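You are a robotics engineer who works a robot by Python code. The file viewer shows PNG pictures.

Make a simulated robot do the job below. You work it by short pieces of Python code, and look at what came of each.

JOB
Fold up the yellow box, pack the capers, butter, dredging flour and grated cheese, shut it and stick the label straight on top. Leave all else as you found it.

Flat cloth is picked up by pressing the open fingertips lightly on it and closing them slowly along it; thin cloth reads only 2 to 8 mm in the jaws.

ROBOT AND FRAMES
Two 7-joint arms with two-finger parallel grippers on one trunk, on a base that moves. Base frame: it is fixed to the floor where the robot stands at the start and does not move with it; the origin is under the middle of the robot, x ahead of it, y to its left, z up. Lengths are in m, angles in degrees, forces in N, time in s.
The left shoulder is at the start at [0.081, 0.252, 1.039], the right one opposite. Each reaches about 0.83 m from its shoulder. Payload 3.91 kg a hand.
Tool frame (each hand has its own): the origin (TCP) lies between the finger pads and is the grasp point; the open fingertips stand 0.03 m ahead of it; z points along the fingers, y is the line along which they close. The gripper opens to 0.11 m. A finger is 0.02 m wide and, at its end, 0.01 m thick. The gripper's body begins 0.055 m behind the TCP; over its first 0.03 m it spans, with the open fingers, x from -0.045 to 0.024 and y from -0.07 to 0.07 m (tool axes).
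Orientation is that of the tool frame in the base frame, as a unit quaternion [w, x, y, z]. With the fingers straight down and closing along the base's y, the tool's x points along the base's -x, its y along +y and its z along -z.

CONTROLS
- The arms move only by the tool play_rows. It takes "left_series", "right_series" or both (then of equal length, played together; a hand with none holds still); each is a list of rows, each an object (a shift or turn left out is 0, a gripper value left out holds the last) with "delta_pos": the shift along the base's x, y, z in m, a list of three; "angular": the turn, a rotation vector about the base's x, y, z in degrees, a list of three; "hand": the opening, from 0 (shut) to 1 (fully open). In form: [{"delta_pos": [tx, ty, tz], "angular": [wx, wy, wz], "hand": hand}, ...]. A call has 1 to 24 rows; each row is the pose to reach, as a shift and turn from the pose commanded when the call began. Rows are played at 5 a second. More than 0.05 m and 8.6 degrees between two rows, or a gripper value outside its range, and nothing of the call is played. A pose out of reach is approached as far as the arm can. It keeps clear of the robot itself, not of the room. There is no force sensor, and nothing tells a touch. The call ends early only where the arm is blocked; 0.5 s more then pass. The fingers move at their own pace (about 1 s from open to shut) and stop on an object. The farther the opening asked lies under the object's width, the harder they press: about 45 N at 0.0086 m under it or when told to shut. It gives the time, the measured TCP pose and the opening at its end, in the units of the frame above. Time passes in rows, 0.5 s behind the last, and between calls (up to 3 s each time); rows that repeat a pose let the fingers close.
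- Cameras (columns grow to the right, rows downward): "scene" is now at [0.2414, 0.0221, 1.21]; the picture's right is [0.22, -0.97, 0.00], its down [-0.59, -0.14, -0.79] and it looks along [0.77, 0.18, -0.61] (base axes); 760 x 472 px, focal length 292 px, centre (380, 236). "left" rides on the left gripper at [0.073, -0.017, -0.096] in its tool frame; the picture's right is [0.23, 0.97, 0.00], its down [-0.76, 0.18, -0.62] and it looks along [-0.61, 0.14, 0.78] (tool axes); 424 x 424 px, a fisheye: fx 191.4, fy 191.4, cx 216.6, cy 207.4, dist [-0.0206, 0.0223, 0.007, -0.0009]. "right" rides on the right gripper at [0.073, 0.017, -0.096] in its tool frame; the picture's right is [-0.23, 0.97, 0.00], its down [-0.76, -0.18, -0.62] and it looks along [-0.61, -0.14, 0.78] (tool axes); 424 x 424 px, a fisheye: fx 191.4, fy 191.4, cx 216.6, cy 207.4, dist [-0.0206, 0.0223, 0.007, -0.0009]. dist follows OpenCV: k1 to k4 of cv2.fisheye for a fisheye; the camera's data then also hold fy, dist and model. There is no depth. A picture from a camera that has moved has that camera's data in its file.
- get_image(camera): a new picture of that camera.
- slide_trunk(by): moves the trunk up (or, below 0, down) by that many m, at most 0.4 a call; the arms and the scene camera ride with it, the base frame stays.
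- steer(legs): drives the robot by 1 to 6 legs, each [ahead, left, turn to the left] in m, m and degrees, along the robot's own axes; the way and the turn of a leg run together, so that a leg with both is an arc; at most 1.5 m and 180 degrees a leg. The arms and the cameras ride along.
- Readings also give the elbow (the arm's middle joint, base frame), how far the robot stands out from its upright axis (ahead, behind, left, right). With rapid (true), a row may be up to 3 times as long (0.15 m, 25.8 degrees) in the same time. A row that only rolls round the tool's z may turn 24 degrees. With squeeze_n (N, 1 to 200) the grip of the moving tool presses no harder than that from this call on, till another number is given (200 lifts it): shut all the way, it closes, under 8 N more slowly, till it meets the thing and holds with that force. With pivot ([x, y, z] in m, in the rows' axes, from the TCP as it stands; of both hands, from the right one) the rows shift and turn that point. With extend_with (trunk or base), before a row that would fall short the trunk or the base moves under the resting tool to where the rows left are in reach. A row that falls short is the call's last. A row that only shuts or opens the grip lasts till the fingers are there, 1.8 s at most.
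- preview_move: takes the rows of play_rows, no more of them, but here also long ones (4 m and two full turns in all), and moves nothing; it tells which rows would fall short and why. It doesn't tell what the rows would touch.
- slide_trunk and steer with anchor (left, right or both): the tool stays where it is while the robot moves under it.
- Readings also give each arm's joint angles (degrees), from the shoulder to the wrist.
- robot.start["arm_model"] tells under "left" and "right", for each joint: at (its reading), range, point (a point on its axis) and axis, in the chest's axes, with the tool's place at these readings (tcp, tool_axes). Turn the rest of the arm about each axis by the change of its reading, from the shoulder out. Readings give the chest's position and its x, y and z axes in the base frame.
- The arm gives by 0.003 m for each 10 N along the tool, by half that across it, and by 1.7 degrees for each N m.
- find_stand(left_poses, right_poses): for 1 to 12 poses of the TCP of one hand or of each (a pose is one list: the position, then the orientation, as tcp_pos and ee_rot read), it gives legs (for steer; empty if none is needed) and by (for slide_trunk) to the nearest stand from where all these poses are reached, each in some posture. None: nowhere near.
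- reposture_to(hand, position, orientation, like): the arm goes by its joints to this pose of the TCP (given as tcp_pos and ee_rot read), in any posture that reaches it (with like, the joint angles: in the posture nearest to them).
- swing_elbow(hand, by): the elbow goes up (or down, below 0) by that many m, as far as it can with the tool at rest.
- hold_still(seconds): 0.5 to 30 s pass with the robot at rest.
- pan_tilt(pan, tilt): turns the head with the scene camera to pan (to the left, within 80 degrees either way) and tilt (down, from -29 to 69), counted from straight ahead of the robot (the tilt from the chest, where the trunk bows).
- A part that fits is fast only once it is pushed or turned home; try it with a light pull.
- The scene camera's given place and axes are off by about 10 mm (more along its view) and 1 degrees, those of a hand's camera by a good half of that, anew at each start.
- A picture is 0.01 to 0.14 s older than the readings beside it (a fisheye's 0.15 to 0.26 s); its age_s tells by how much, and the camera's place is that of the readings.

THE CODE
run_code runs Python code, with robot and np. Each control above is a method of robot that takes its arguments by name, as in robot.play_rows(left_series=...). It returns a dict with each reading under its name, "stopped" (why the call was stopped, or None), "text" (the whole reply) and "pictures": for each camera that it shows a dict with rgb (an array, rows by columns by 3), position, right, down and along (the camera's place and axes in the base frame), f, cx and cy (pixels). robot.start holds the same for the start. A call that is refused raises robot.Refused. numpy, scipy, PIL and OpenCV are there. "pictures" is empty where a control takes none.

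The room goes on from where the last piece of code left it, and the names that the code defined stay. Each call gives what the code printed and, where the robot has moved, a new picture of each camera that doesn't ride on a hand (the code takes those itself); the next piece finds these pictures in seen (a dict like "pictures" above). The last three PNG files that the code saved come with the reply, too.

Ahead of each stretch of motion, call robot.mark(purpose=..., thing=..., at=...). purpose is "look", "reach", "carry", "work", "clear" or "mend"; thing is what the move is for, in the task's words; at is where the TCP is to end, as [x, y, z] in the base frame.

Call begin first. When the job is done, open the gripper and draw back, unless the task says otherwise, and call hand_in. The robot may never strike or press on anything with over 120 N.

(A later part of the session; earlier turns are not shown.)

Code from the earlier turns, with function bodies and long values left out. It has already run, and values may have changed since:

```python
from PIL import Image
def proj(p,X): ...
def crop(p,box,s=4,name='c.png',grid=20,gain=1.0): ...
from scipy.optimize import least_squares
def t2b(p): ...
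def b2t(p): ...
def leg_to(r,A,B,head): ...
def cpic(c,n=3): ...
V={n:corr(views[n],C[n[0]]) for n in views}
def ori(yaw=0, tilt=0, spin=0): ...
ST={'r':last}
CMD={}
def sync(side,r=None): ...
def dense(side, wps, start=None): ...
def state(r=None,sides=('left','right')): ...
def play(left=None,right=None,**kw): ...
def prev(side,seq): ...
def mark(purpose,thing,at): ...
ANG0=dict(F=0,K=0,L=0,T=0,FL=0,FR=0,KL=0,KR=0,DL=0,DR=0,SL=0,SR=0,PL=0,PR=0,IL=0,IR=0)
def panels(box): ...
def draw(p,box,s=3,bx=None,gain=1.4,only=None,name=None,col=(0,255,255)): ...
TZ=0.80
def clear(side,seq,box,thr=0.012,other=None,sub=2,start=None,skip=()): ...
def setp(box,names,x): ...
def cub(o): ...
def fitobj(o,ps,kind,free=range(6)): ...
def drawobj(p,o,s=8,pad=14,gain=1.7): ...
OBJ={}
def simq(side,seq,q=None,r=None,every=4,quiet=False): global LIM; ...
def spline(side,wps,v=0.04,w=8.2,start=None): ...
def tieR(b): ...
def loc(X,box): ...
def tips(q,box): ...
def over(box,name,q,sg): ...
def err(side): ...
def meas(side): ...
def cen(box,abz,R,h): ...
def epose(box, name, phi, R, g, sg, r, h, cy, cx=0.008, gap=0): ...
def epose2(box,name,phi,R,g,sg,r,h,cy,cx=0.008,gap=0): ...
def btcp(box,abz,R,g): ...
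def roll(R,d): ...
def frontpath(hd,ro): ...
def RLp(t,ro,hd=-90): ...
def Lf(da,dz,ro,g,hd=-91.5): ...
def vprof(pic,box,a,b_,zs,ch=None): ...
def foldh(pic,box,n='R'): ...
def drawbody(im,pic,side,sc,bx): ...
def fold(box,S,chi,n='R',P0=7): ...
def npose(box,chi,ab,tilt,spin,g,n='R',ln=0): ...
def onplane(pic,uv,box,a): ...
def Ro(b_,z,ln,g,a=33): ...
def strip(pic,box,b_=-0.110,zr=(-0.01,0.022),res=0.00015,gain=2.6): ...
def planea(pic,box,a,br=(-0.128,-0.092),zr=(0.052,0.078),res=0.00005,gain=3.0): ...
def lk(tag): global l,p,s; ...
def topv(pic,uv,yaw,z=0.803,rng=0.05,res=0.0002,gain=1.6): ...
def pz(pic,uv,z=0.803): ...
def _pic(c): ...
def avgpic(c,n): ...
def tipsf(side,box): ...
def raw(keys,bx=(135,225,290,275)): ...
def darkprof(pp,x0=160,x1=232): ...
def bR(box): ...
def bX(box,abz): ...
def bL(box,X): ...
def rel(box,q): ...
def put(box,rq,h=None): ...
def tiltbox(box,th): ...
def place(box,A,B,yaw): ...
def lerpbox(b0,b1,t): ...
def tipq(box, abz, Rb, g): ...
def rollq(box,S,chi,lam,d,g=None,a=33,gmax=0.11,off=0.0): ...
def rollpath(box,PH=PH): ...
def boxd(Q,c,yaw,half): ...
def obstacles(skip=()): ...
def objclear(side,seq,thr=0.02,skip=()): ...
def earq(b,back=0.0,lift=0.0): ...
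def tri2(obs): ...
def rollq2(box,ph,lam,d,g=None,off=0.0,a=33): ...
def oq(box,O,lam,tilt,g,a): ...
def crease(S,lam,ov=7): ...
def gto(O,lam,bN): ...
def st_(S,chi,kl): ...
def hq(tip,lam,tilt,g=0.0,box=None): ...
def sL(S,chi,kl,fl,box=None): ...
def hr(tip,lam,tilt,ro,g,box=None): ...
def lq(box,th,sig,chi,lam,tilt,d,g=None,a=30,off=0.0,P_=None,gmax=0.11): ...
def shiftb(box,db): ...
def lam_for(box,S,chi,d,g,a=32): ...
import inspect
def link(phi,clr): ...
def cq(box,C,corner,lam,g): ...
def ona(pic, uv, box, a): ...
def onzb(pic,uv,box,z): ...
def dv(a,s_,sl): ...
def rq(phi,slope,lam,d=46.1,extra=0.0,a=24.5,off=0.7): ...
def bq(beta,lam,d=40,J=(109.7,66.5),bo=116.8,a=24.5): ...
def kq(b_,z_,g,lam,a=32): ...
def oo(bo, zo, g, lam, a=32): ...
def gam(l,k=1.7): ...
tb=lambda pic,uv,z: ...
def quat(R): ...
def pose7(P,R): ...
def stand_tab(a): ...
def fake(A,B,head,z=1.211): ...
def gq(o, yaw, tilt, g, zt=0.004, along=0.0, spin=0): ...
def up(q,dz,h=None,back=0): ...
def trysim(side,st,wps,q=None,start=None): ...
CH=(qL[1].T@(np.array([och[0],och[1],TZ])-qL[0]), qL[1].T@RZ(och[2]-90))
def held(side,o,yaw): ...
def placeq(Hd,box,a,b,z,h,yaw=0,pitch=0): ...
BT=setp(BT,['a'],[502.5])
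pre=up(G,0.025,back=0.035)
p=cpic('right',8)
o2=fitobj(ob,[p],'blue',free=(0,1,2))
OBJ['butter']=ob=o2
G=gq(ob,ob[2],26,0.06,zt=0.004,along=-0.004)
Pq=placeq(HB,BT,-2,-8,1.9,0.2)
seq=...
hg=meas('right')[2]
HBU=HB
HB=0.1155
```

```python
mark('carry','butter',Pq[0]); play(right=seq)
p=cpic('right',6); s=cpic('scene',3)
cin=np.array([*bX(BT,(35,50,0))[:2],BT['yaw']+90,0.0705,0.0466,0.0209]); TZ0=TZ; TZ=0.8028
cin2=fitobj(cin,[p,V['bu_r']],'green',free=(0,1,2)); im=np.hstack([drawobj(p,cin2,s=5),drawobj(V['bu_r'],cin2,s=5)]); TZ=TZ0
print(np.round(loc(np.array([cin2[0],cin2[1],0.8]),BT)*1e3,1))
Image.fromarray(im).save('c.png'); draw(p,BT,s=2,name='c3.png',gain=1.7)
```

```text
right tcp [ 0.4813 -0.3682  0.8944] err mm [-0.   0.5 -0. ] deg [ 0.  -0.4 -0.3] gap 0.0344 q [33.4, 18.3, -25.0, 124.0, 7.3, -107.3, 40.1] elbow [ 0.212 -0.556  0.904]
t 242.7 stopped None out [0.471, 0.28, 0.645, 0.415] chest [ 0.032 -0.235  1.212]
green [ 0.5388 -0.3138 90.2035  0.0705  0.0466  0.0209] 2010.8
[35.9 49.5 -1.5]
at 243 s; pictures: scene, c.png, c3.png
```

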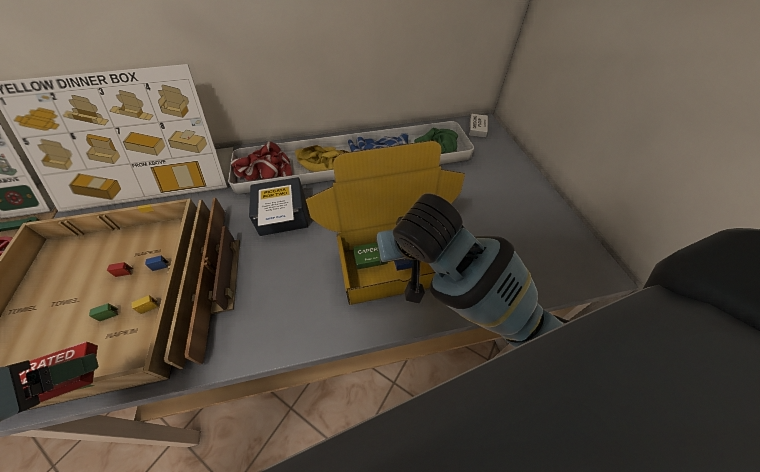

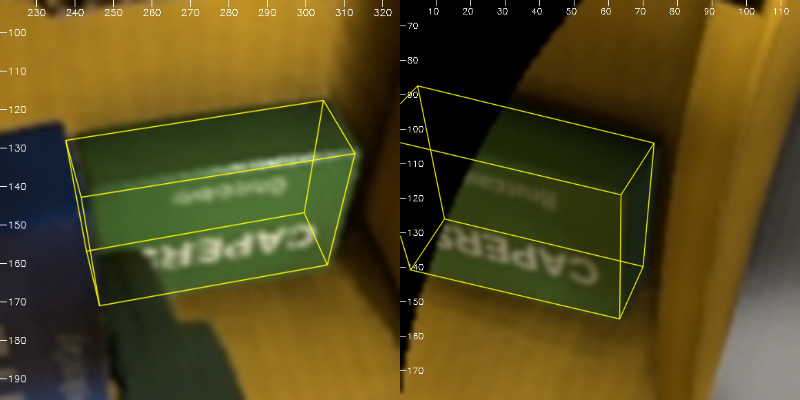

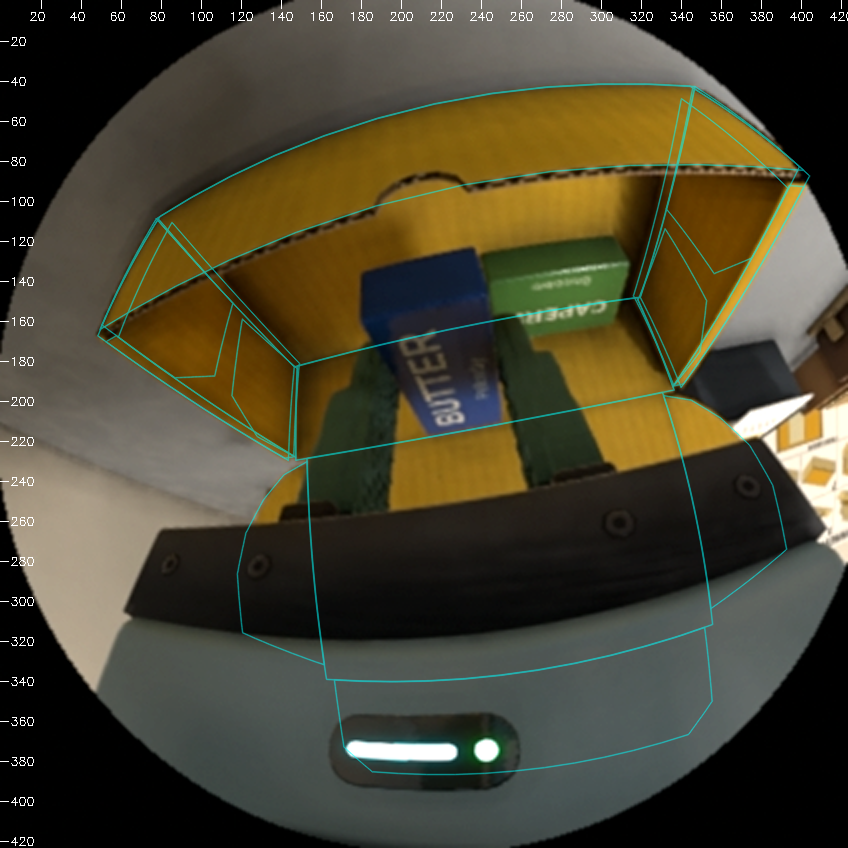

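```python
P1=placeq(HBU,BT,-2,-7,9,0.2); P2=placeq(HBU,BT,-2,-4,2.6,0.2); P3=placeq(HBU,BT,-2,3.5,2.0,0.2)
seq=dense('right',[(P1[0],P1[1],0.2,0.026),(P2[0],P2[1],0.2),(P3[0],P3[1],0.2)])+[(P3[0],P3[1],0.385)]
mark('carry','butter',P3[0]); play(right=seq)
Fp=(np.array([0.675,-0.63,0.925]),ori(-27,30,0),0.72)
seq=spline('right',[(P3[0]+[-0.004,-0.002,0.065],P3[1],0.39),(np.array([0.49,-0.47,0.935]),ori(-5,35,0),0.5),(np.array([0.53,-0.60,0.935]),ori(-16,36,0),0.65),Fp],v=0.046)
print(len(seq)); clear('right',seq,BT,0.025); objclear('right',seq,0.03); simq('right',seq); prev('right',seq)
```

```text
right tcp [ 0.4822 -0.3596  0.8407] err mm [-1.2 -0.3  1.2] deg [ 0.  -0.4 -0.3] gap 0.0423 q [29.4, 17.8, -27.3, 117.9, 3.8, -97.9, 41.0] elbow [ 0.19  -0.552  0.892]
t 243.9 stopped None out [0.474, 0.28, 0.645, 0.411] chest [ 0.032 -0.235  1.212]
11
8 [ 0.576 -0.619  0.933] body:DR 19
9 [ 0.622 -0.627  0.929] body:DR 12
10 [ 0.675 -0.63   0.925] cam:DR 14
3 [ 0.489 -0.459  0.935] [ 46.  55. -41. 133.  29. -92.  68.] elbow [ 0.25 -0.72  1.03] wrist [ 0.38 -0.45  1.09] 
7 [ 0.542 -0.607  0.935] [ 39.  72. -31. 119.  38. -75.  68.] elbow [ 0.21 -0.78  1.1 ] wrist [ 0.44 -0.57  1.09] 
10 [ 0.675 -0.63   0.925] [ 62.  50. -36.  82.  36. -81.  52.] elbow [ 0.3  -0.69  1.05] wrist [ 0.59 -0.59  1.09] 
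elbow most right -0.783
every row is in reach
at 244 s; pictures: scene
```

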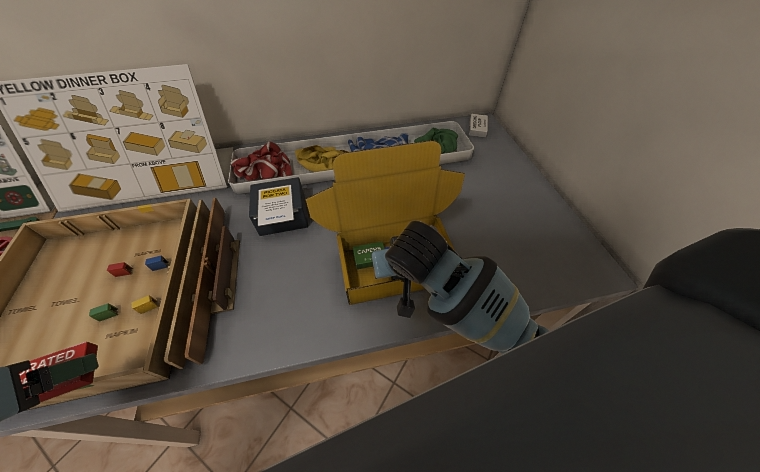

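```python
Fp=(np.array([0.675,-0.645,0.925]),ori(-22,32,0),0.72)
seq=spline('right',[(P3[0]+[-0.002,-0.002,0.06],ori(0,33,0),0.39),(np.array([0.50,-0.47,0.93]),ori(-5,41,0),0.5),(np.array([0.535,-0.615,0.93]),ori(-14,40,0),0.65),Fp],v=0.046)
print(len(seq)); clear('right',seq,BT,0.022); objclear('right',seq,0.03); simq('right',seq)
```

```text
11
3 [ 0.499 -0.465  0.93 ] [ 29.  41. -21. 132.  13. -93.  51.] elbow [ 0.2  -0.68  0.95] wrist [ 0.38 -0.45  1.07] 
7 [ 0.542 -0.62   0.93 ] [ 19.  54.  -2. 119.  28. -80.  48.] elbow [ 0.17 -0.74  1.01] wrist [ 0.43 -0.59  1.08] 
10 [ 0.675 -0.645  0.925] [ 53.  44. -18.  83.  28. -81.  38.] elbow [ 0.29 -0.67  1.02] wrist [ 0.58 -0.61  1.09] 
elbow most right -0.741
at 244 s; pictures: none, as the robot has not moved
```

```python
of=OBJ['flour']; G=gq(of,of[2],27,0.078,along=-0.005)
mark('reach','dredging flour',G[0]); play(right=seq)
p=cpic('right',10); V['fl_r']=p; s=cpic('scene',6); V['s45']=s
draw(s,BT,s=5,bx=(290,130,490,320),name='c2.png'); draw(p,None,s=2,name='c3.png',gain=1.5)
Image.fromarray(drawobj(p,of,s=8)).save('c.png')
```

```text
Traceback (most recent call last):
  File "code254", line 2, in <module>
    mark('reach','dredging flour',G[0]); play(right=seq)
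                                         ~~~~^^^^^^^^^^^
  File "code18", line 66, in play
    r=robot.play_rows(**{k+'_series':torows(k,v[a:b]) for k,v in S.items()},**kw); ST['r']=r
Refused: row 4 steps farther than a row can; nothing moved
at 244 s; pictures: scene
```

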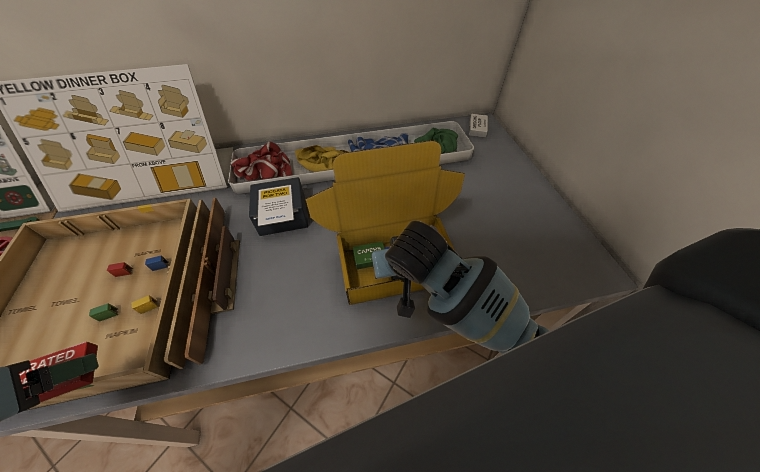

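```python
seq=spline('right',[(P3[0]+[-0.002,-0.002,0.06],ori(0,33,0),0.39),(np.array([0.50,-0.47,0.93]),ori(-5,41,0),0.5),(np.array([0.535,-0.615,0.93]),ori(-14,40,0),0.65),Fp],v=0.04)
clear('right',seq,BT,0.018)
mark('reach','dredging flour',G[0]); play(right=seq)
p=cpic('right',10); V['fl_r']=p; s=cpic('scene',6); V['s45']=s
draw(s,BT,s=5,bx=(290,130,490,320),name='c2.png'); draw(p,None,s=2,name='c3.png',gain=1.5)
Image.fromarray(drawobj(p,of,s=8)).save('c.png')
```

```text
right tcp [ 0.6739 -0.6443  0.9273] err mm [-1.1  0.7  2.3] deg [ 0.  -0.4 -0.3] gap 0.0793 q [50.8, 36.1, -6.6, 83.9, 20.1, -85.4, 30.7] elbow [ 0.288 -0.644  0.993]
t 247.3 stopped None out [0.636, 0.28, 0.645, 0.562] chest [ 0.033 -0.235  1.211]
at 247 s; pictures: scene, c2.png, c3.png, c.png
```

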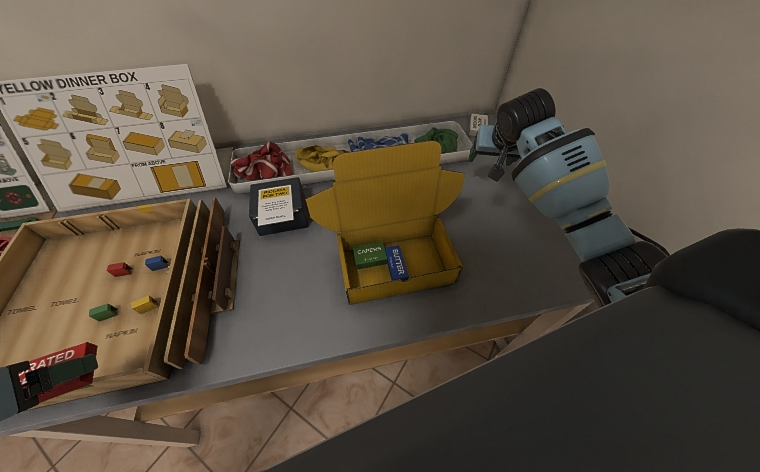

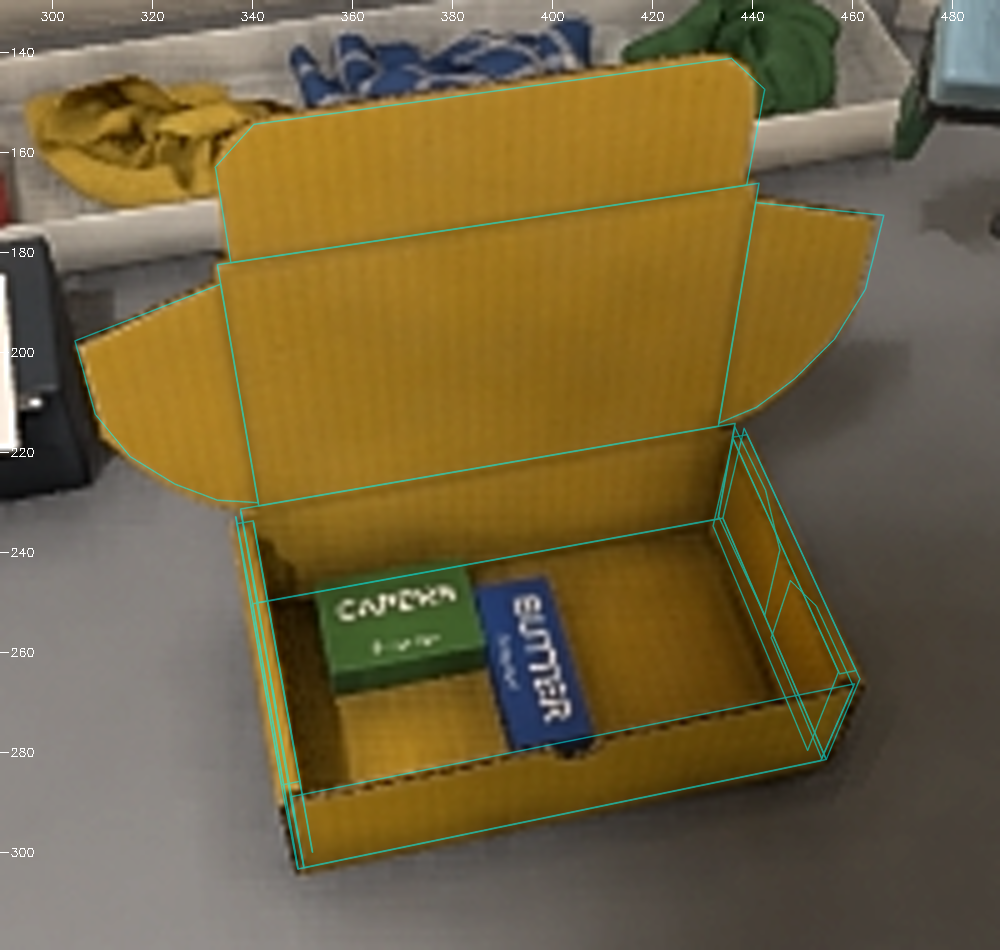

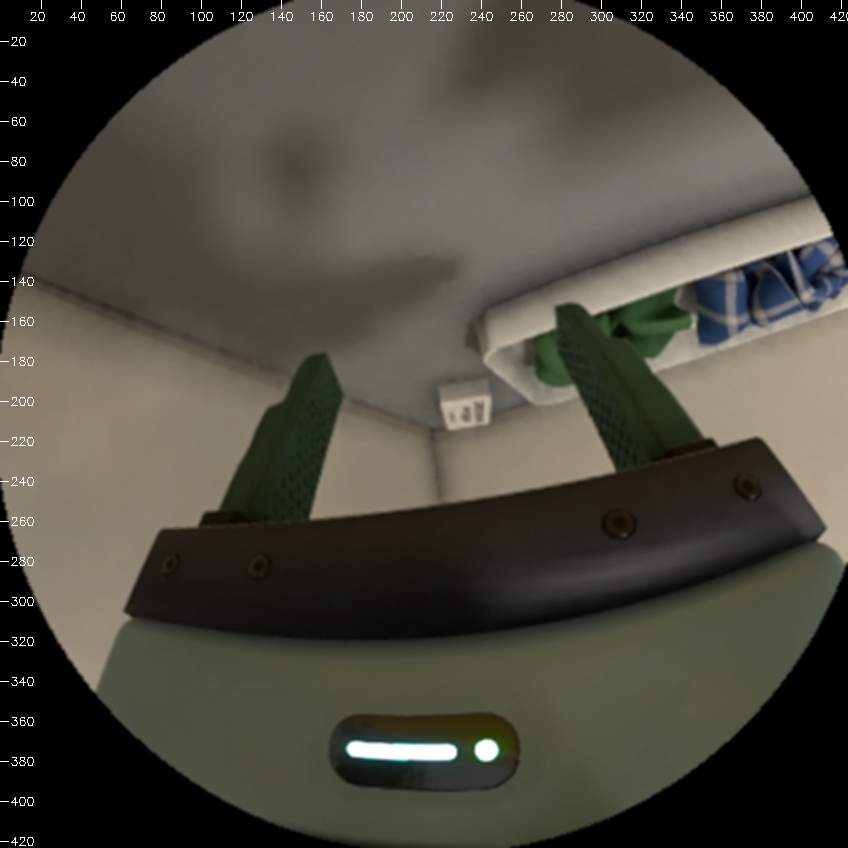

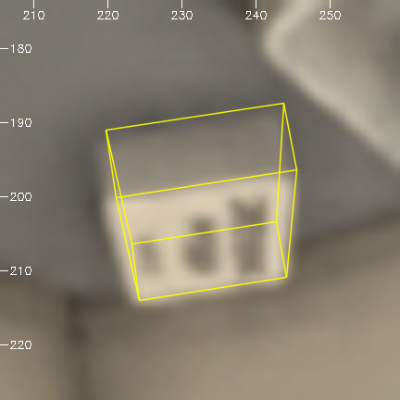

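```python
crop(gam(p,1.3),(200,140,330,230),s=8,name='c.png',grid=10); crop(V['s43'],(410,100,510,170),s=10,name='c2.png',grid=10,gain=1.3)
for uv in [(30,144),(100,168),(190,203),(216,214),(255,203)]: print('wall',tb(p,uv,0.8))
for h in (0.835,0.84,0.845,0.85):
    print(h,[tb(p,uv,h)[:2].tolist() for uv in [(243,178),(252,187),(264,200),(260,168),(380,125)]],[tb(V['s43'],uv,h)[:2].tolist() for uv in [(473,146),(465,134),(457,123),(450,152)]])
```

```text
wall [ 0.5617 -0.8645  0.8   ]
wall [ 0.6811 -0.8575  0.8   ]
wall [ 0.9134 -0.8617  0.8   ]
wall [ 1.0383 -0.8694  0.8   ]
wall [ 1.0496 -0.7505  0.8   ]
0.835 [[0.8299, -0.6884], [0.8716, -0.691], [0.9522, -0.6973], [0.8199, -0.6559], [0.8182, -0.4686]] [[0.8318, -0.6904], [0.8948, -0.6919], [0.958, -0.6912], [0.8202, -0.6129]]
0.84 [[0.8207, -0.685], [0.8608, -0.6875], [0.9384, -0.6936], [0.8111, -0.6537], [0.8094, -0.4734]] [[0.8255, -0.6863], [0.8879, -0.6877], [0.9506, -0.6871], [0.8141, -0.6095]]
0.845 [[0.8115, -0.6815], [0.8501, -0.684], [0.9247, -0.6898], [0.8023, -0.6515], [0.8006, -0.4782]] [[0.8193, -0.6821], [0.8811, -0.6835], [0.9431, -0.6829], [0.808, -0.6061]]
0.85 [[0.8023, -0.6781], [0.8393, -0.6804], [0.9109, -0.686], [0.7934, -0.6493], [0.7919, -0.483]] [[0.813, -0.678], [0.8742, -0.6794], [0.9357, -0.6787], [0.8018, -0.6026]]
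at 247 s; pictures: c.png, c2.png
```

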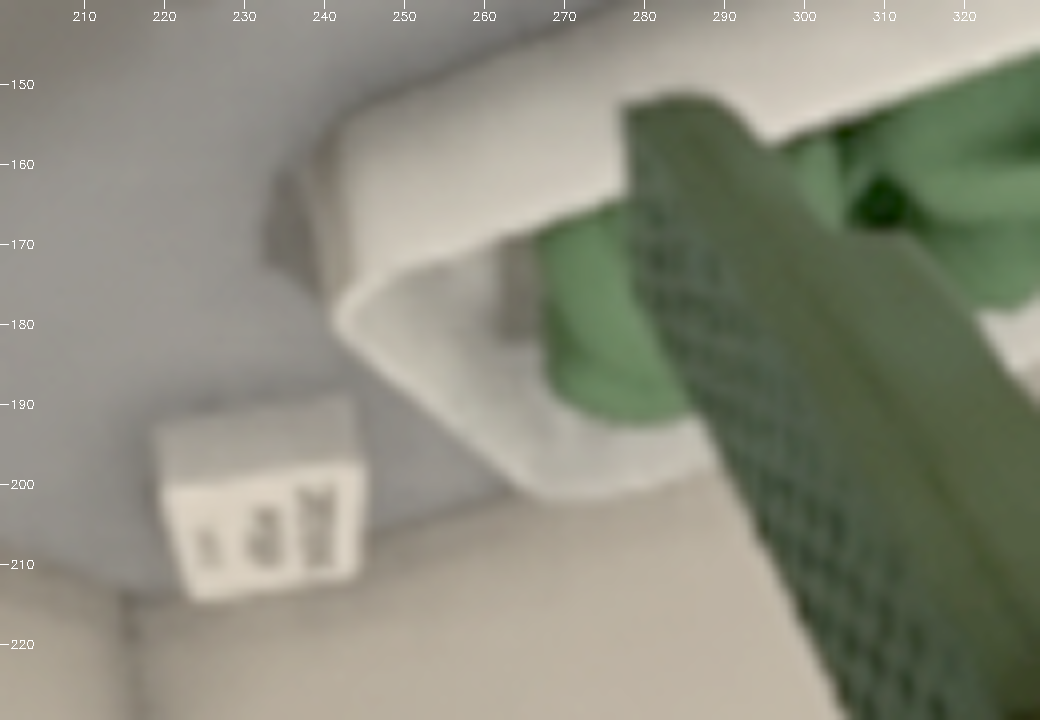

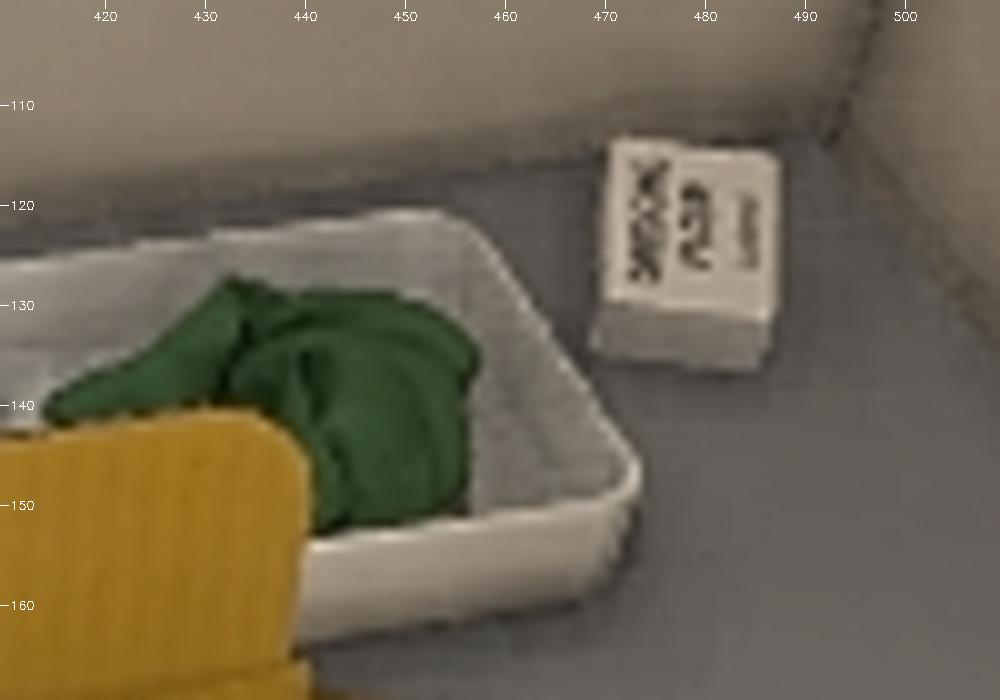

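```python
def obstacles(skip=()):
    o={k:(np.array([v[0],v[1],0.8+v[5]/2]),v[2],np.array(v[3:6])/2) for k,v in OBJ.items() if k not in skip}
    o['rack']=(np.array([0.62,0.19,0.83]),0,np.array([0.25,0.2,0.04])); o['tray']=(np.array([0.89,-0.33,0.82]),0,np.array([0.077,0.362,0.021])); o['disp']=(np.array([0.715,-0.12,0.835]),0,np.array([0.06,0.065,0.04]))
    o['bwall']=(np.array([1.14,-0.4,1.0]),0,np.array([0.1,0.6,0.5])); o['rwall']=(np.array([0.5,-0.96,1.0]),0,np.array([0.7,0.1,0.5]))
    return o
objclear('right',[G],0.04)
trysim('right',(0.205,-0.335,9.3),[('pre',up(G,0.02,back=0.04)),('flour',G),('up',up(G,0.07))])
lg=leg_to(ST['r'],0.205,-0.335,57.9); print(lg)
hs={k:CMD[k][2] for k in CMD}
mark('reach','dredging flour',G[0])
r=robot.steer(legs=[lg]); ST['r']=r; print(r['stopped'],r['robot x, y, heading'],np.round(b2t(list(r['robot x, y, heading'][:2])+[0]),3))
for k in hs: sync(k); CMD[k][2]=hs[k]
state()
p=cpic('right',8); V['fl_r2']=p; s=cpic('scene',4); V['s46']=s; draw(p,None,s=2,name='c3.png',gain=1.5); Image.fromarray(drawobj(p,of,s=6)).save('c.png')
```

```text
obj 0 [ 0.951 -0.768  0.835] body:tray 32 body:rwall 31 cam:tray 28 f+:flour 13 f+:tray 20 f-:flour 13 f-:rwall 39
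pre       [ 68.  30. -12.  50.  17. -75.  26.] elb [ 0.55 -0.7   1.04] wr [ 0.86 -0.72  1.06] d 0.61 e 0.000 0
flour     [ 77.  26. -14.  25.  16. -58.  22.] elb [ 0.58 -0.67  1.07] wr [ 0.87 -0.73  1.  ] d 0.64 e 0.000 0
up        [ 74.  29. -13.  42.  17. -72.  23.] elb [ 0.57 -0.69  1.06] wr [ 0.87 -0.73  1.07] d 0.62 e 0.000 0
[0.18125268829806385, -0.1274181636641137, 0.0]
None [0.3894, -0.0661, 57.8] [ 0.208 -0.336  0.   ]
left tcp [0.5322 0.0382 0.9892] err mm [0. 0. 0.] deg [0. 0. 0.] gap 0.0883 q [50.3, 77.8, -39.7, 143.9, 51.3, -78.6, 63.2] elbow [0.221 0.246 1.139]
right tcp [ 0.8713 -0.7431  0.9265] err mm [0. 0. 0.] deg [0. 0. 0.] gap 0.0793 q [50.8, 36.1, -6.6, 83.8, 20.1, -85.4, 30.7] elbow [ 0.488 -0.742  0.99 ]
t 249.7 stopped None out [0.636, 0.28, 0.645, 0.562] chest [ 0.231 -0.333  1.211]
at 250 s; pictures: scene, c3.png, c.png
```

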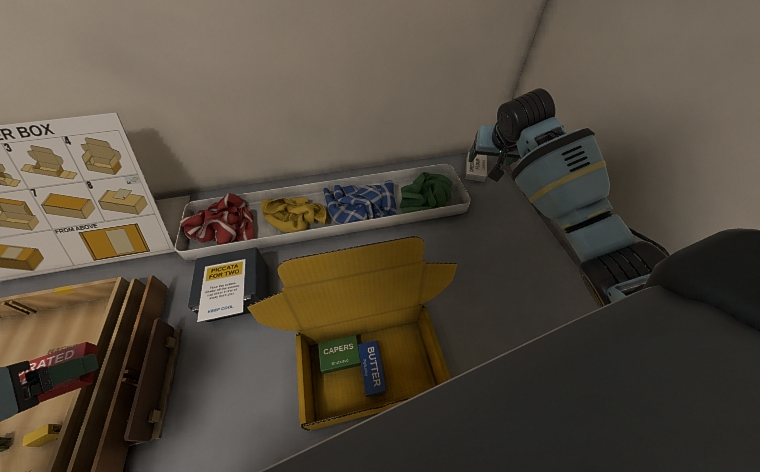

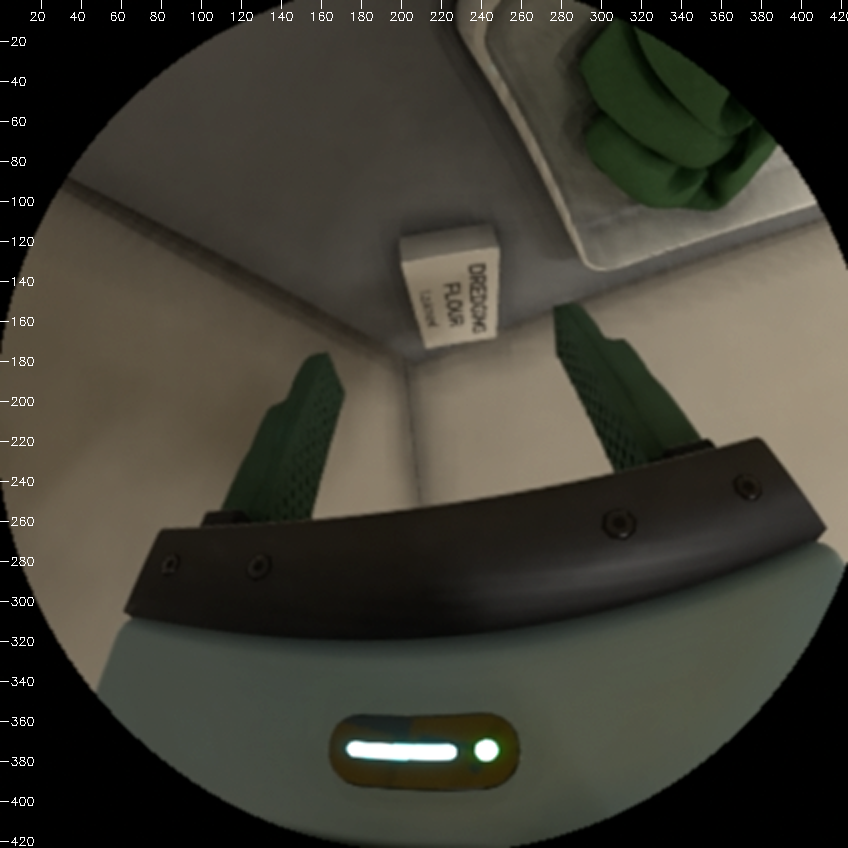

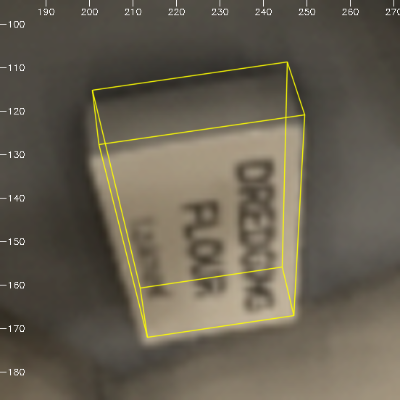

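```python
V['s46']=cpic('scene',12)
obsF=[(p,4,(200.3,130.5)),(p,7,(249,123)),(p,6,(247.5,168)),(p,5,(212.5,173.5)),(p,3,(245.5,111.5)),(p,0,(199.5,118))]
obsF+=[(V['fl_r'],4,(220,200.5)),(V['fl_r'],7,(245.5,197)),(V['fl_r'],6,(244.5,212)),(V['fl_r'],5,(223,214.5))]
so=least_squares(lambda o: np.concatenate([proj(pp,t2b(cub(o)[i]))[0]-np.array(uv) for pp,i,uv in obsF]),of,x_scale=[.001,.001,1,.001,.001,.001]); print(so.x,np.round(so.fun,1))
OBJ['flour']=of=so.x
G=gq(of,of[2],29,0.078,zt=0.004,along=-0.006)
seq=spline('right',[(G[0]-G[1][:,2]*0.035+[0,0,0.01],G[1],G[2]),(G[0],G[1],G[2],0.02)],v=0.035)
objclear('right',seq,0.025); simq('right',seq,every=2); prev('right',seq)
Image.fromarray(drawobj(p,of,s=6)).save('c.png')
```

```text
[  0.9715  -0.779  -26.6638   0.1005   0.0546   0.0204] [ 0.2 -0.   0.3  0.1 -0.3  0.2 -0.1  0.1 -0.1 -0.3 -0.3  0.2  0.1  0.3 -0.  -0.1 -0.2 -0.7  0.7 -0. ]
obj 2 [ 0.942 -0.764  0.869] f+:flour 21 f-:flour 21
obj 3 [ 0.95  -0.767  0.852] f+:flour 12 f+:tray 24 f-:flour 11
obj 4 [ 0.953 -0.77   0.835] cam:tray 24 f+:flour 12 f+:tray 22 f-:flour 12
1 [ 0.929 -0.759  0.887] [ 63.  31. -11.  57.  17. -74.  27.] elbow [ 0.54 -0.71  1.02] wrist [ 0.84 -0.72  1.05] 
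3 [ 0.95  -0.767  0.852] [ 71.  28. -13.  38.  15. -63.  24.] elbow [ 0.56 -0.69  1.04] wrist [ 0.87 -0.73  1.02] 
4 [ 0.953 -0.77   0.835] [ 73.  27. -13.  30.  15. -58.  23.] elbow [ 0.57 -0.68  1.05] wrist [ 0.87 -0.73  1.  ] 
elbow most right -0.725
every row is in reach
at 250 s; pictures: scene, c.png
```

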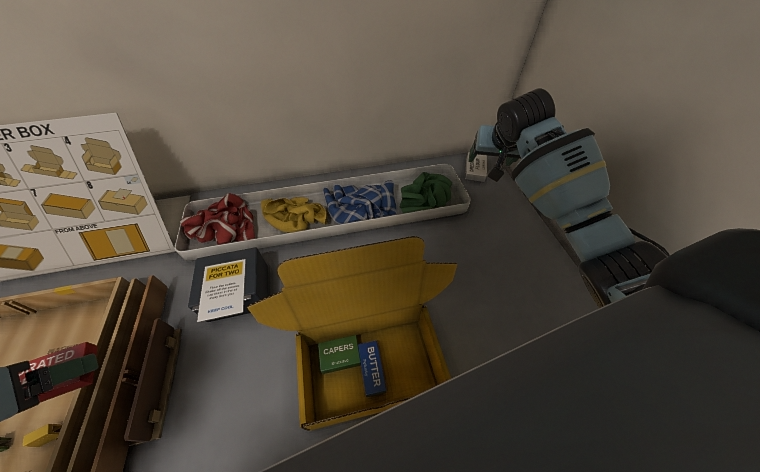

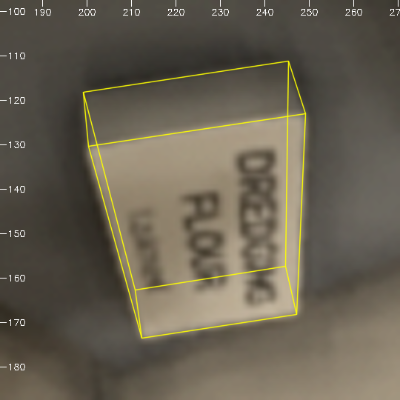

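```python
G=gq(of,of[2],28,0.078,zt=0.004,along=-0.006)
seq=spline('right',[(G[0]-G[1][:,2]*0.035+[0,0,0.01],G[1],G[2]),(G[0],G[1],G[2],0.02)],v=0.035)+[(G[0],G[1],0.38)]
mark('reach','dredging flour',G[0]); r=play(right=seq,squeeze_n=22)
HFL=held('right',of,of[2]); print(HFL[0]); HFL[0][1]=0
if r['stopped'] is None and 0.05<r['right_finger_gap']<0.058:
    fl0=OBJ.pop('flour')
    Fq=(np.array([0.865,-0.752,0.92]),ori(-20,33,0),0.38)
    seq=spline('right',[(G[0]+[-0.012,0.004,0.04],G[1],0.38),Fq],v=0.035)
    objclear('right',[(q[0],q[1],0.49) for q in seq],0.02)
    mark('carry','dredging flour',placeq(HFL,BT,7,-60,2,0)[0]); play(right=seq)
p=cpic('right',3); draw(p,None,s=2,name='c3.png',gain=1.5)
```

```text
right tcp [ 0.9536 -0.7692  0.8356] err mm [-0.   0.8  0.4] deg [-0.1  0.2 -0. ] gap 0.0538 q [74.6, 26.2, -12.9, 28.4, 15.0, -58.7, 22.0] elbow [ 0.575 -0.671  1.057]
t 252.6 stopped None out [0.706, 0.28, 0.645, 0.59] chest [ 0.231 -0.333  1.211]
[-0.0014 -0.0005  0.041 ]
right tcp [ 0.8644 -0.7517  0.92  ] err mm [-0.6  0.3  0. ] deg [-0.3 -0.1 -0.3] gap 0.0537 q [47.9, 36.9, -4.6, 85.2, 21.3, -83.3, 28.0] elbow [ 0.476 -0.75   0.983]
t 253.9 stopped None out [0.621, 0.28, 0.645, 0.559] chest [ 0.231 -0.333  1.211]
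at 254 s; pictures: scene, c3.png
```

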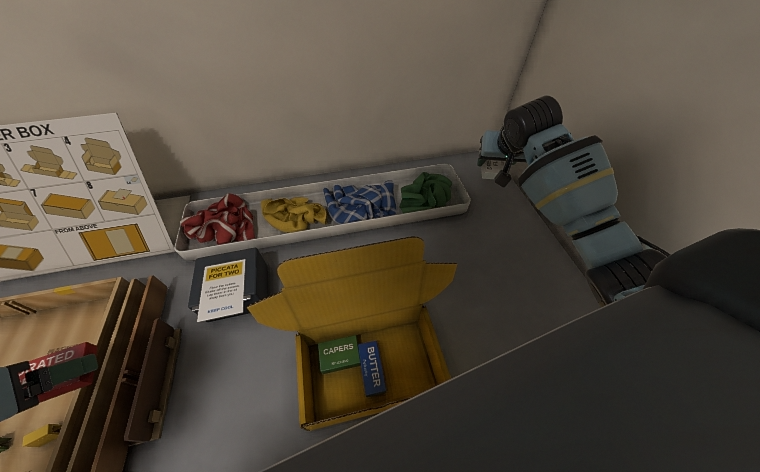

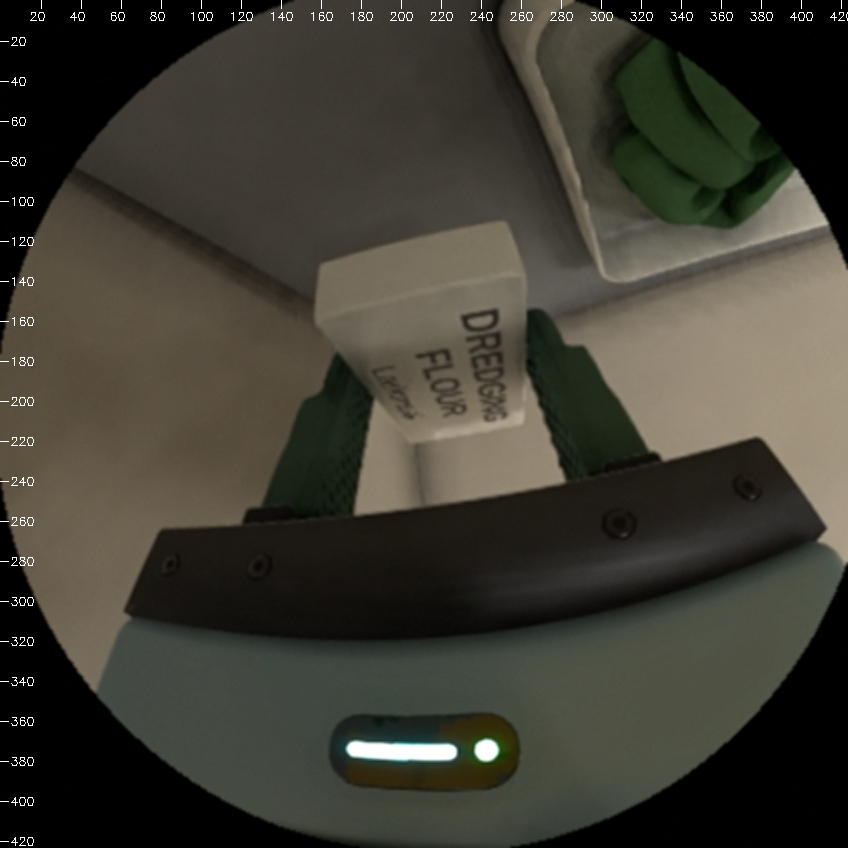

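```python
def flapq(box,n,gam_,g,xf=31,y=97):
    M=panels(box)['D'+n][0]; s_=1 if n=='L' else -1; X=M[:3,0]; Y=-s_*M[:3,1]; c,sn=np.cos(np.radians(gam_)),np.sin(np.radians(gam_))
    z=-sn*X-c*Y; x=c*X-sn*Y; R=np.stack([x,np.cross(z,x),z],1); return (M[:3,3]+X*xf*1e-3+Y*y*1e-3-z*0.03,R,g/0.11)
def tuckq(box,gam_,g,x=30,y=82,flip=1):
    M=panels(box)['T'][0]; X=M[:3,0]; Y=M[:3,1]; c,sn=np.cos(np.radians(gam_)),np.sin(np.radians(gam_))
    z=-sn*X-c*Y; xx=flip*(-c*X+sn*Y); R=np.stack([xx,np.cross(z,xx),z],1); return (M[:3,3]+X*x*1e-3+Y*y*1e-3-z*0.03,R,g/0.11)
def lid(box,om=None,D=None,T=None):
    b=box
    if om is not None: b=setp(b,['L'],[om+90-b['ang']['K']])
    if D is not None: b=setp(b,['DL','DR'],[D,D])
    if T is not None: b=setp(b,['T'],[T])
    return b
src=inspect.getsource(simq).replace('[-102,102]','[-109,109]'); exec(src)
print(ANG0)
for st in [(-0.01,-0.27,2),(-0.03,-0.27,4)]:
    print(st,'right')
    R_=[('flour',placeq(HFL,BT,7,-60,2,0)),('up',up(placeq(HFL,BT,7,-60,2,0),0.08)),('side',(np.array([0.52,-0.54,1.0]),ori(45,38,0),0.3))]+[('D%d'%D,flapq(lid(BT,D=D),'R',36,0.003)) for D in (0,30,60,95)]+[('om%d'%om,flapq(lid(BT,om,95),'R',g_,0.003)) for om,g_ in ((25,32),(52,27))]
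    trysim('right',st,R_)
    for flip in (1,-1):
        print(st,'left',flip)
        L_=[('cheese',placeq(CH,BT,35,41,23,0.7)),('up',up(placeq(CH,BT,35,41,23,0.7),0.08))]+[('T%d'%T,tuckq(lid(BT,T=T),25,0.003,flip=flip)) for T in (0,45,90,125)]+[('D%d'%D,flapq(lid(BT,D=D),'L',36,0.003)) for D in (0,30,60,95)]+[('om%d'%om,flapq(lid(BT,om,95),'L',g_,0.003)) for om,g_ in ((25,32),(52,27))]
        trysim('left',st,L_)
```

```text
{'F': 0, 'K': 0, 'L': 0, 'T': 0, 'FL': 0, 'FR': 0, 'KL': 0, 'KR': 0, 'DL': 0, 'DR': 0, 'SL': 0, 'SR': 0, 'PL': 0, 'PR': 0, 'IL': 0, 'IR': 0}
(-0.01, -0.27, 2) right
flour     [ 37.  17. -31. 109.   8. -92.  36.] elb [ 0.17 -0.6   0.91] wr [ 0.4  -0.42  1.01] d 0.42 e 0.000 0
up        [  43.   16.  -29.  116.   11. -106.   35.] elb [ 0.2  -0.59  0.92] wr [ 0.4  -0.42  1.09] d 0.39 e 0.000 0
side      [ 46.  37.  -8. 111.  60. -91. -15.] elb [ 0.2  -0.71  0.98] wr [ 0.44 -0.62  1.15] d 0.41 e 0.000 0
D0        [  72.   29.  -23.   68.   77. -104.  -66.] elb [ 0.3  -0.66  1.05] wr [ 0.59 -0.63  1.14] d 0.57 e 0.000 0
D30       [ 59.  34. -18.  93.  67. -94. -29.] elb [ 0.25 -0.69  1.01] wr [ 0.51 -0.61  1.15] d 0.48 e 0.000 0
D60       [ 53.  32. -20. 110.  47. -94.   6.] elb [ 0.23 -0.68  0.98] wr [ 0.45 -0.55  1.15] d 0.42 e 0.000 0
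D95       [  56.   22.  -28.  113.   19. -108.   40.] elb [ 0.25 -0.62  0.97] wr [ 0.43 -0.45  1.15] d 0.40 e 0.000 0
om25      [ 34.  31. -34. 131.  -6. -85.  51.] elb [ 0.15 -0.67  0.93] wr [ 0.32 -0.45  1.06] d 0.32 e 0.000 0
om52      [ 16.  32. -37. 125. -45. -57.  73.] elb [ 0.06 -0.68  0.91] wr [ 0.26 -0.45  0.94] d 0.35 e 0.000 0
(-0.01, -0.27, 2) left 1
cheese    [ 69.  -2. -68.  77.  20. -85.  64.] elb [ 0.29 -0.05  1.  ] wr [ 0.44 -0.32  1.03] d 0.54 e 0.000 0
up        [ 75.  -3. -64.  83.  24. -96.  63.] elb [ 0.31 -0.05  1.03] wr [ 0.44 -0.32  1.11] d 0.52 e 0.000 0
T0        [ 80.  13. -45.  61. 104. -73. -60.] elb [0.32 0.05 1.06] wr [ 0.6  -0.08  1.12] d 0.58 e 0.000 0
T45       [ 66.  21. -44.  89.  89. -51. -85.] elb [0.27 0.09 1.  ] wr [ 0.51 -0.08  1.09] d 0.50 e 0.000 0
T90       [  50.   19.  -37.   92.   95.  -35. -144.] elb [0.21 0.08 0.94] wr [ 0.46 -0.08  1.01] d 0.49 e 0.000 0
T125      [  45.   24.  -41.   94.  100.  -24. -172.] elb [0.18 0.11 0.93] wr [ 0.43 -0.06  0.96] d 0.48 e 0.042 20
D0        [ 80.   8. -39.  61.  73. -93. -55.] elb [0.32 0.02 1.06] wr [ 0.6  -0.1   1.14] d 0.58 e 0.000 0
D30       [ 71.  13. -40.  87.  57. -87. -15.] elb [0.29 0.05 1.02] wr [ 0.52 -0.12  1.15] d 0.51 e 0.000 0
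D60       [ 67.  10. -44.  98.  35. -92.  21.] elb [0.28 0.03 1.  ] wr [ 0.46 -0.18  1.15] d 0.47 e 0.000 0
D95       [  69.   -2.  -49.   92.   12. -106.   53.] elb [ 0.29 -0.04  1.01] wr [ 0.44 -0.27  1.15] d 0.49 e 0.000 0
om25      [ 58.   8. -65. 110. -14. -96.  66.] elb [0.24 0.01 0.95] wr [ 0.32 -0.27  1.06] d 0.42 e 0.000 0
om52      [ 50.  13. -79. 106. -44. -85.  85.] elb [0.2  0.03 0.93] wr [ 0.26 -0.27  0.94] d 0.43 e 0.000 0
(-0.01, -0.27, 2) left -1
cheese    [ 69.  -2. -68.  77.  20. -85.  64.] elb [ 0.29 -0.05  1.  ] wr [ 0.44 -0.32  1.03] d 0.54 e 0.000 0
up        [ 75.  -3. -64.  83.  24. -96.  63.] elb [ 0.31 -0.05  1.03] wr [ 0.44 -0.32  1.11] d 0.52 e 0.000 0
T0        [ 71.  -9.  -2.  61.  62. -98. 117.] elb [ 0.3  -0.06  1.03] wr [ 0.6  -0.08  1.12] d 0.58 e 0.000 0
T45       [ 53.  -7.  -6.  89.  59. -83.  85.] elb [ 0.23 -0.05  0.95] wr [ 0.51 -0.08  1.09] d 0.50 e 0.000 0
T90       [ 40.  -7.  -7.  92.  71. -64.  32.] elb [ 0.17 -0.05  0.91] wr [ 0.46 -0.08  1.01] d 0.49 e 0.000 0
T125      [ 40.  -9.  -3.  78.  92. -65. -23.] elb [ 0.17 -0.06  0.91] wr [ 0.48 -0.08  0.93] d 0.54 e 0.000 0
D0        [ 78.   6. -34.  61.  68. -96. -56.] elb [0.32 0.01 1.06] wr [ 0.6  -0.1   1.14] d 0.58 e 0.000 0
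D30       [ 68.  10. -34.  87.  53. -91. -17.] elb [0.29 0.03 1.01] wr [ 0.52 -0.12  1.15] d 0.51 e 0.000 0
D60       [ 64.   6. -39.  98.  30. -95.  17.] elb [0.28 0.01 0.99] wr [ 0.46 -0.18  1.15] d 0.47 e 0.000 0
D95       [  65.   -5.  -45.   92.    6. -107.   48.] elb [ 0.28 -0.06  0.99] wr [ 0.44 -0.27  1.15] d 0.49 e 0.000 0
om25      [ 53.   5. -61. 110. -18. -94.  61.] elb [ 0.22 -0.01  0.94] wr [ 0.32 -0.27  1.06] d 0.42 e 0.000 0
om52      [ 45.  11. -74. 106. -48. -80.  80.] elb [0.18 0.03 0.91] wr [ 0.26 -0.27  0.94] d 0.43 e 0.000 0
(-0.03, -0.27, 4) right
flour     [ 38.  18. -29. 107.   9. -91.  36.] elb [ 0.17 -0.6   0.91] wr [ 0.4  -0.42  1.01] d 0.43 e 0.000 0
up        [  44.   17.  -27.  114.   12. -105.   35.] elb [ 0.2  -0.59  0.92] wr [ 0.4  -0.42  1.09] d 0.40 e 0.000 0
side      [ 46.  38.  -7. 108.  60. -90. -16.] elb [ 0.19 -0.71  0.98] wr [ 0.44 -0.62  1.15] d 0.42 e 0.000 0
D0        [  74.   30.  -23.   63.   76. -104.  -68.] elb [ 0.3  -0.66  1.06] wr [ 0.59 -0.63  1.14] d 0.58 e 0.000 0
D30       [ 60.  35. -17.  90.  67. -94. -31.] elb [ 0.25 -0.69  1.01] wr [ 0.51 -0.61  1.15] d 0.49 e 0.000 0
D60       [ 54.  33. -19. 107.  47. -93.   6.] elb [ 0.23 -0.68  0.99] wr [ 0.45 -0.55  1.15] d 0.43 e 0.000 0
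D95       [  56.   23.  -27.  111.   20. -107.   40.] elb [ 0.25 -0.62  0.97] wr [ 0.43 -0.45  1.15] d 0.41 e 0.000 0
om25      [ 35.  31. -32. 129.  -5. -84.  51.] elb [ 0.15 -0.67  0.93] wr [ 0.32 -0.45  1.06] d 0.33 e 0.000 0
om52      [ 16.  32. -35. 124. -44. -56.  72.] elb [ 0.05 -0.68  0.91] wr [ 0.26 -0.45  0.94] d 0.36 e 0.000 0
(-0.03, -0.27, 4) left 1
cheese    [ 71.  -6. -68.  69.  21. -81.  60.] elb [ 0.27 -0.06  1.01] wr [ 0.44 -0.32  1.03] d 0.56 e 0.000 0
up        [ 77.  -6. -64.  75.  25. -92.  60.] elb [ 0.28 -0.06  1.04] wr [ 0.44 -0.32  1.11] d 0.54 e 0.000 0
T0        [ 84.   5. -43.  47. 103. -77. -67.] elb [0.31 0.02 1.09] wr [ 0.6  -0.08  1.12] d 0.61 e 0.000 0
T45       [ 68.  16. -42.  80.  90. -54. -91.] elb [0.25 0.07 1.01] wr [ 0.51 -0.08  1.09] d 0.53 e 0.000 0
T90       [  53.   13.  -35.   85.   96.  -39. -148.] elb [0.19 0.06 0.95] wr [ 0.46 -0.08  1.01] d 0.51 e 0.000 0
T125      [  37.   16.  -29.   86.   94.  -35. -172.] elb [0.12 0.07 0.91] wr [ 0.4  -0.03  0.9 ] d 0.51 e 0.122 29
D0        [ 85.   3. -40.  47.  73. -91. -62.] elb [0.31 0.   1.09] wr [ 0.6  -0.1   1.14] d 0.61 e 0.000 0
D30       [ 75.  10. -42.  78.  59. -84. -19.] elb [0.28 0.04 1.04] wr [ 0.52 -0.12  1.15] d 0.54 e 0.000 0
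D60       [ 71.   8. -46.  91.  37. -88.  19.] elb [0.27 0.03 1.02] wr [ 0.46 -0.18  1.15] d 0.49 e 0.000 0
D95       [  72.   -4.  -51.   85.   14. -102.   53.] elb [ 0.27 -0.04  1.02] wr [ 0.44 -0.27  1.15] d 0.51 e 0.000 0
om25      [ 60.   6. -66. 105. -11. -92.  67.] elb [0.22 0.01 0.96] wr [ 0.32 -0.27  1.06] d 0.44 e 0.000 0
om52      [ 53.  11. -79. 102. -42. -81.  85.] elb [0.18 0.03 0.93] wr [ 0.26 -0.27  0.94] d 0.45 e 0.000 0
(-0.03, -0.27, 4) left -1
cheese    [ 71.  -6. -68.  69.  21. -81.  60.] elb [ 0.27 -0.06  1.01] wr [ 0.44 -0.32  1.03] d 0.56 e 0.000 0
up        [ 77.  -6. -64.  75.  25. -92.  60.] elb [ 0.28 -0.06  1.04] wr [ 0.44 -0.32  1.11] d 0.54 e 0.000 0
T0        [ 78.  -9.  -4.  47.  64. -94. 111.] elb [ 0.29 -0.05  1.06] wr [ 0.6  -0.08  1.12] d 0.61 e 0.000 0
T45       [ 57.  -8.  -8.  80.  61. -80.  82.] elb [ 0.23 -0.05  0.97] wr [ 0.51 -0.08  1.09] d 0.53 e 0.000 0
T90       [ 45.  -8.  -8.  85.  73. -63.  29.] elb [ 0.17 -0.05  0.92] wr [ 0.46 -0.08  1.01] d 0.51 e 0.000 0
T125      [ 46. -10.  -3.  69.  93. -65. -26.] elb [ 0.17 -0.06  0.93] wr [ 0.48 -0.08  0.93] d 0.56 e 0.000 0
D0        [ 84.   1. -35.  47.  68. -93. -63.] elb [ 0.31 -0.01  1.09] wr [ 0.6  -0.1   1.14] d 0.61 e 0.000 0
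D30       [ 72.   7. -36.  78.  54. -88. -21.] elb [0.27 0.02 1.02] wr [ 0.52 -0.12  1.15] d 0.54 e 0.000 0
D60       [ 67.   4. -40.  91.  31. -92.  15.] elb [0.26 0.01 1.  ] wr [ 0.46 -0.18  1.15] d 0.49 e 0.000 0
D95       [  68.   -7.  -45.   85.    7. -103.   47.] elb [ 0.26 -0.06  1.01] wr [ 0.44 -0.27  1.15] d 0.51 e 0.000 0
om25      [ 55.   3. -60. 105. -16. -91.  60.] elb [ 0.2  -0.01  0.94] wr [ 0.32 -0.27  1.06] d 0.44 e 0.000 0
om52      [ 47.   9. -73. 102. -46. -77.  80.] elb [0.16 0.02 0.91] wr [ 0.26 -0.27  0.94] d 0.45 e 0.000 0
at 254 s; pictures: none, as the robot has not moved
```

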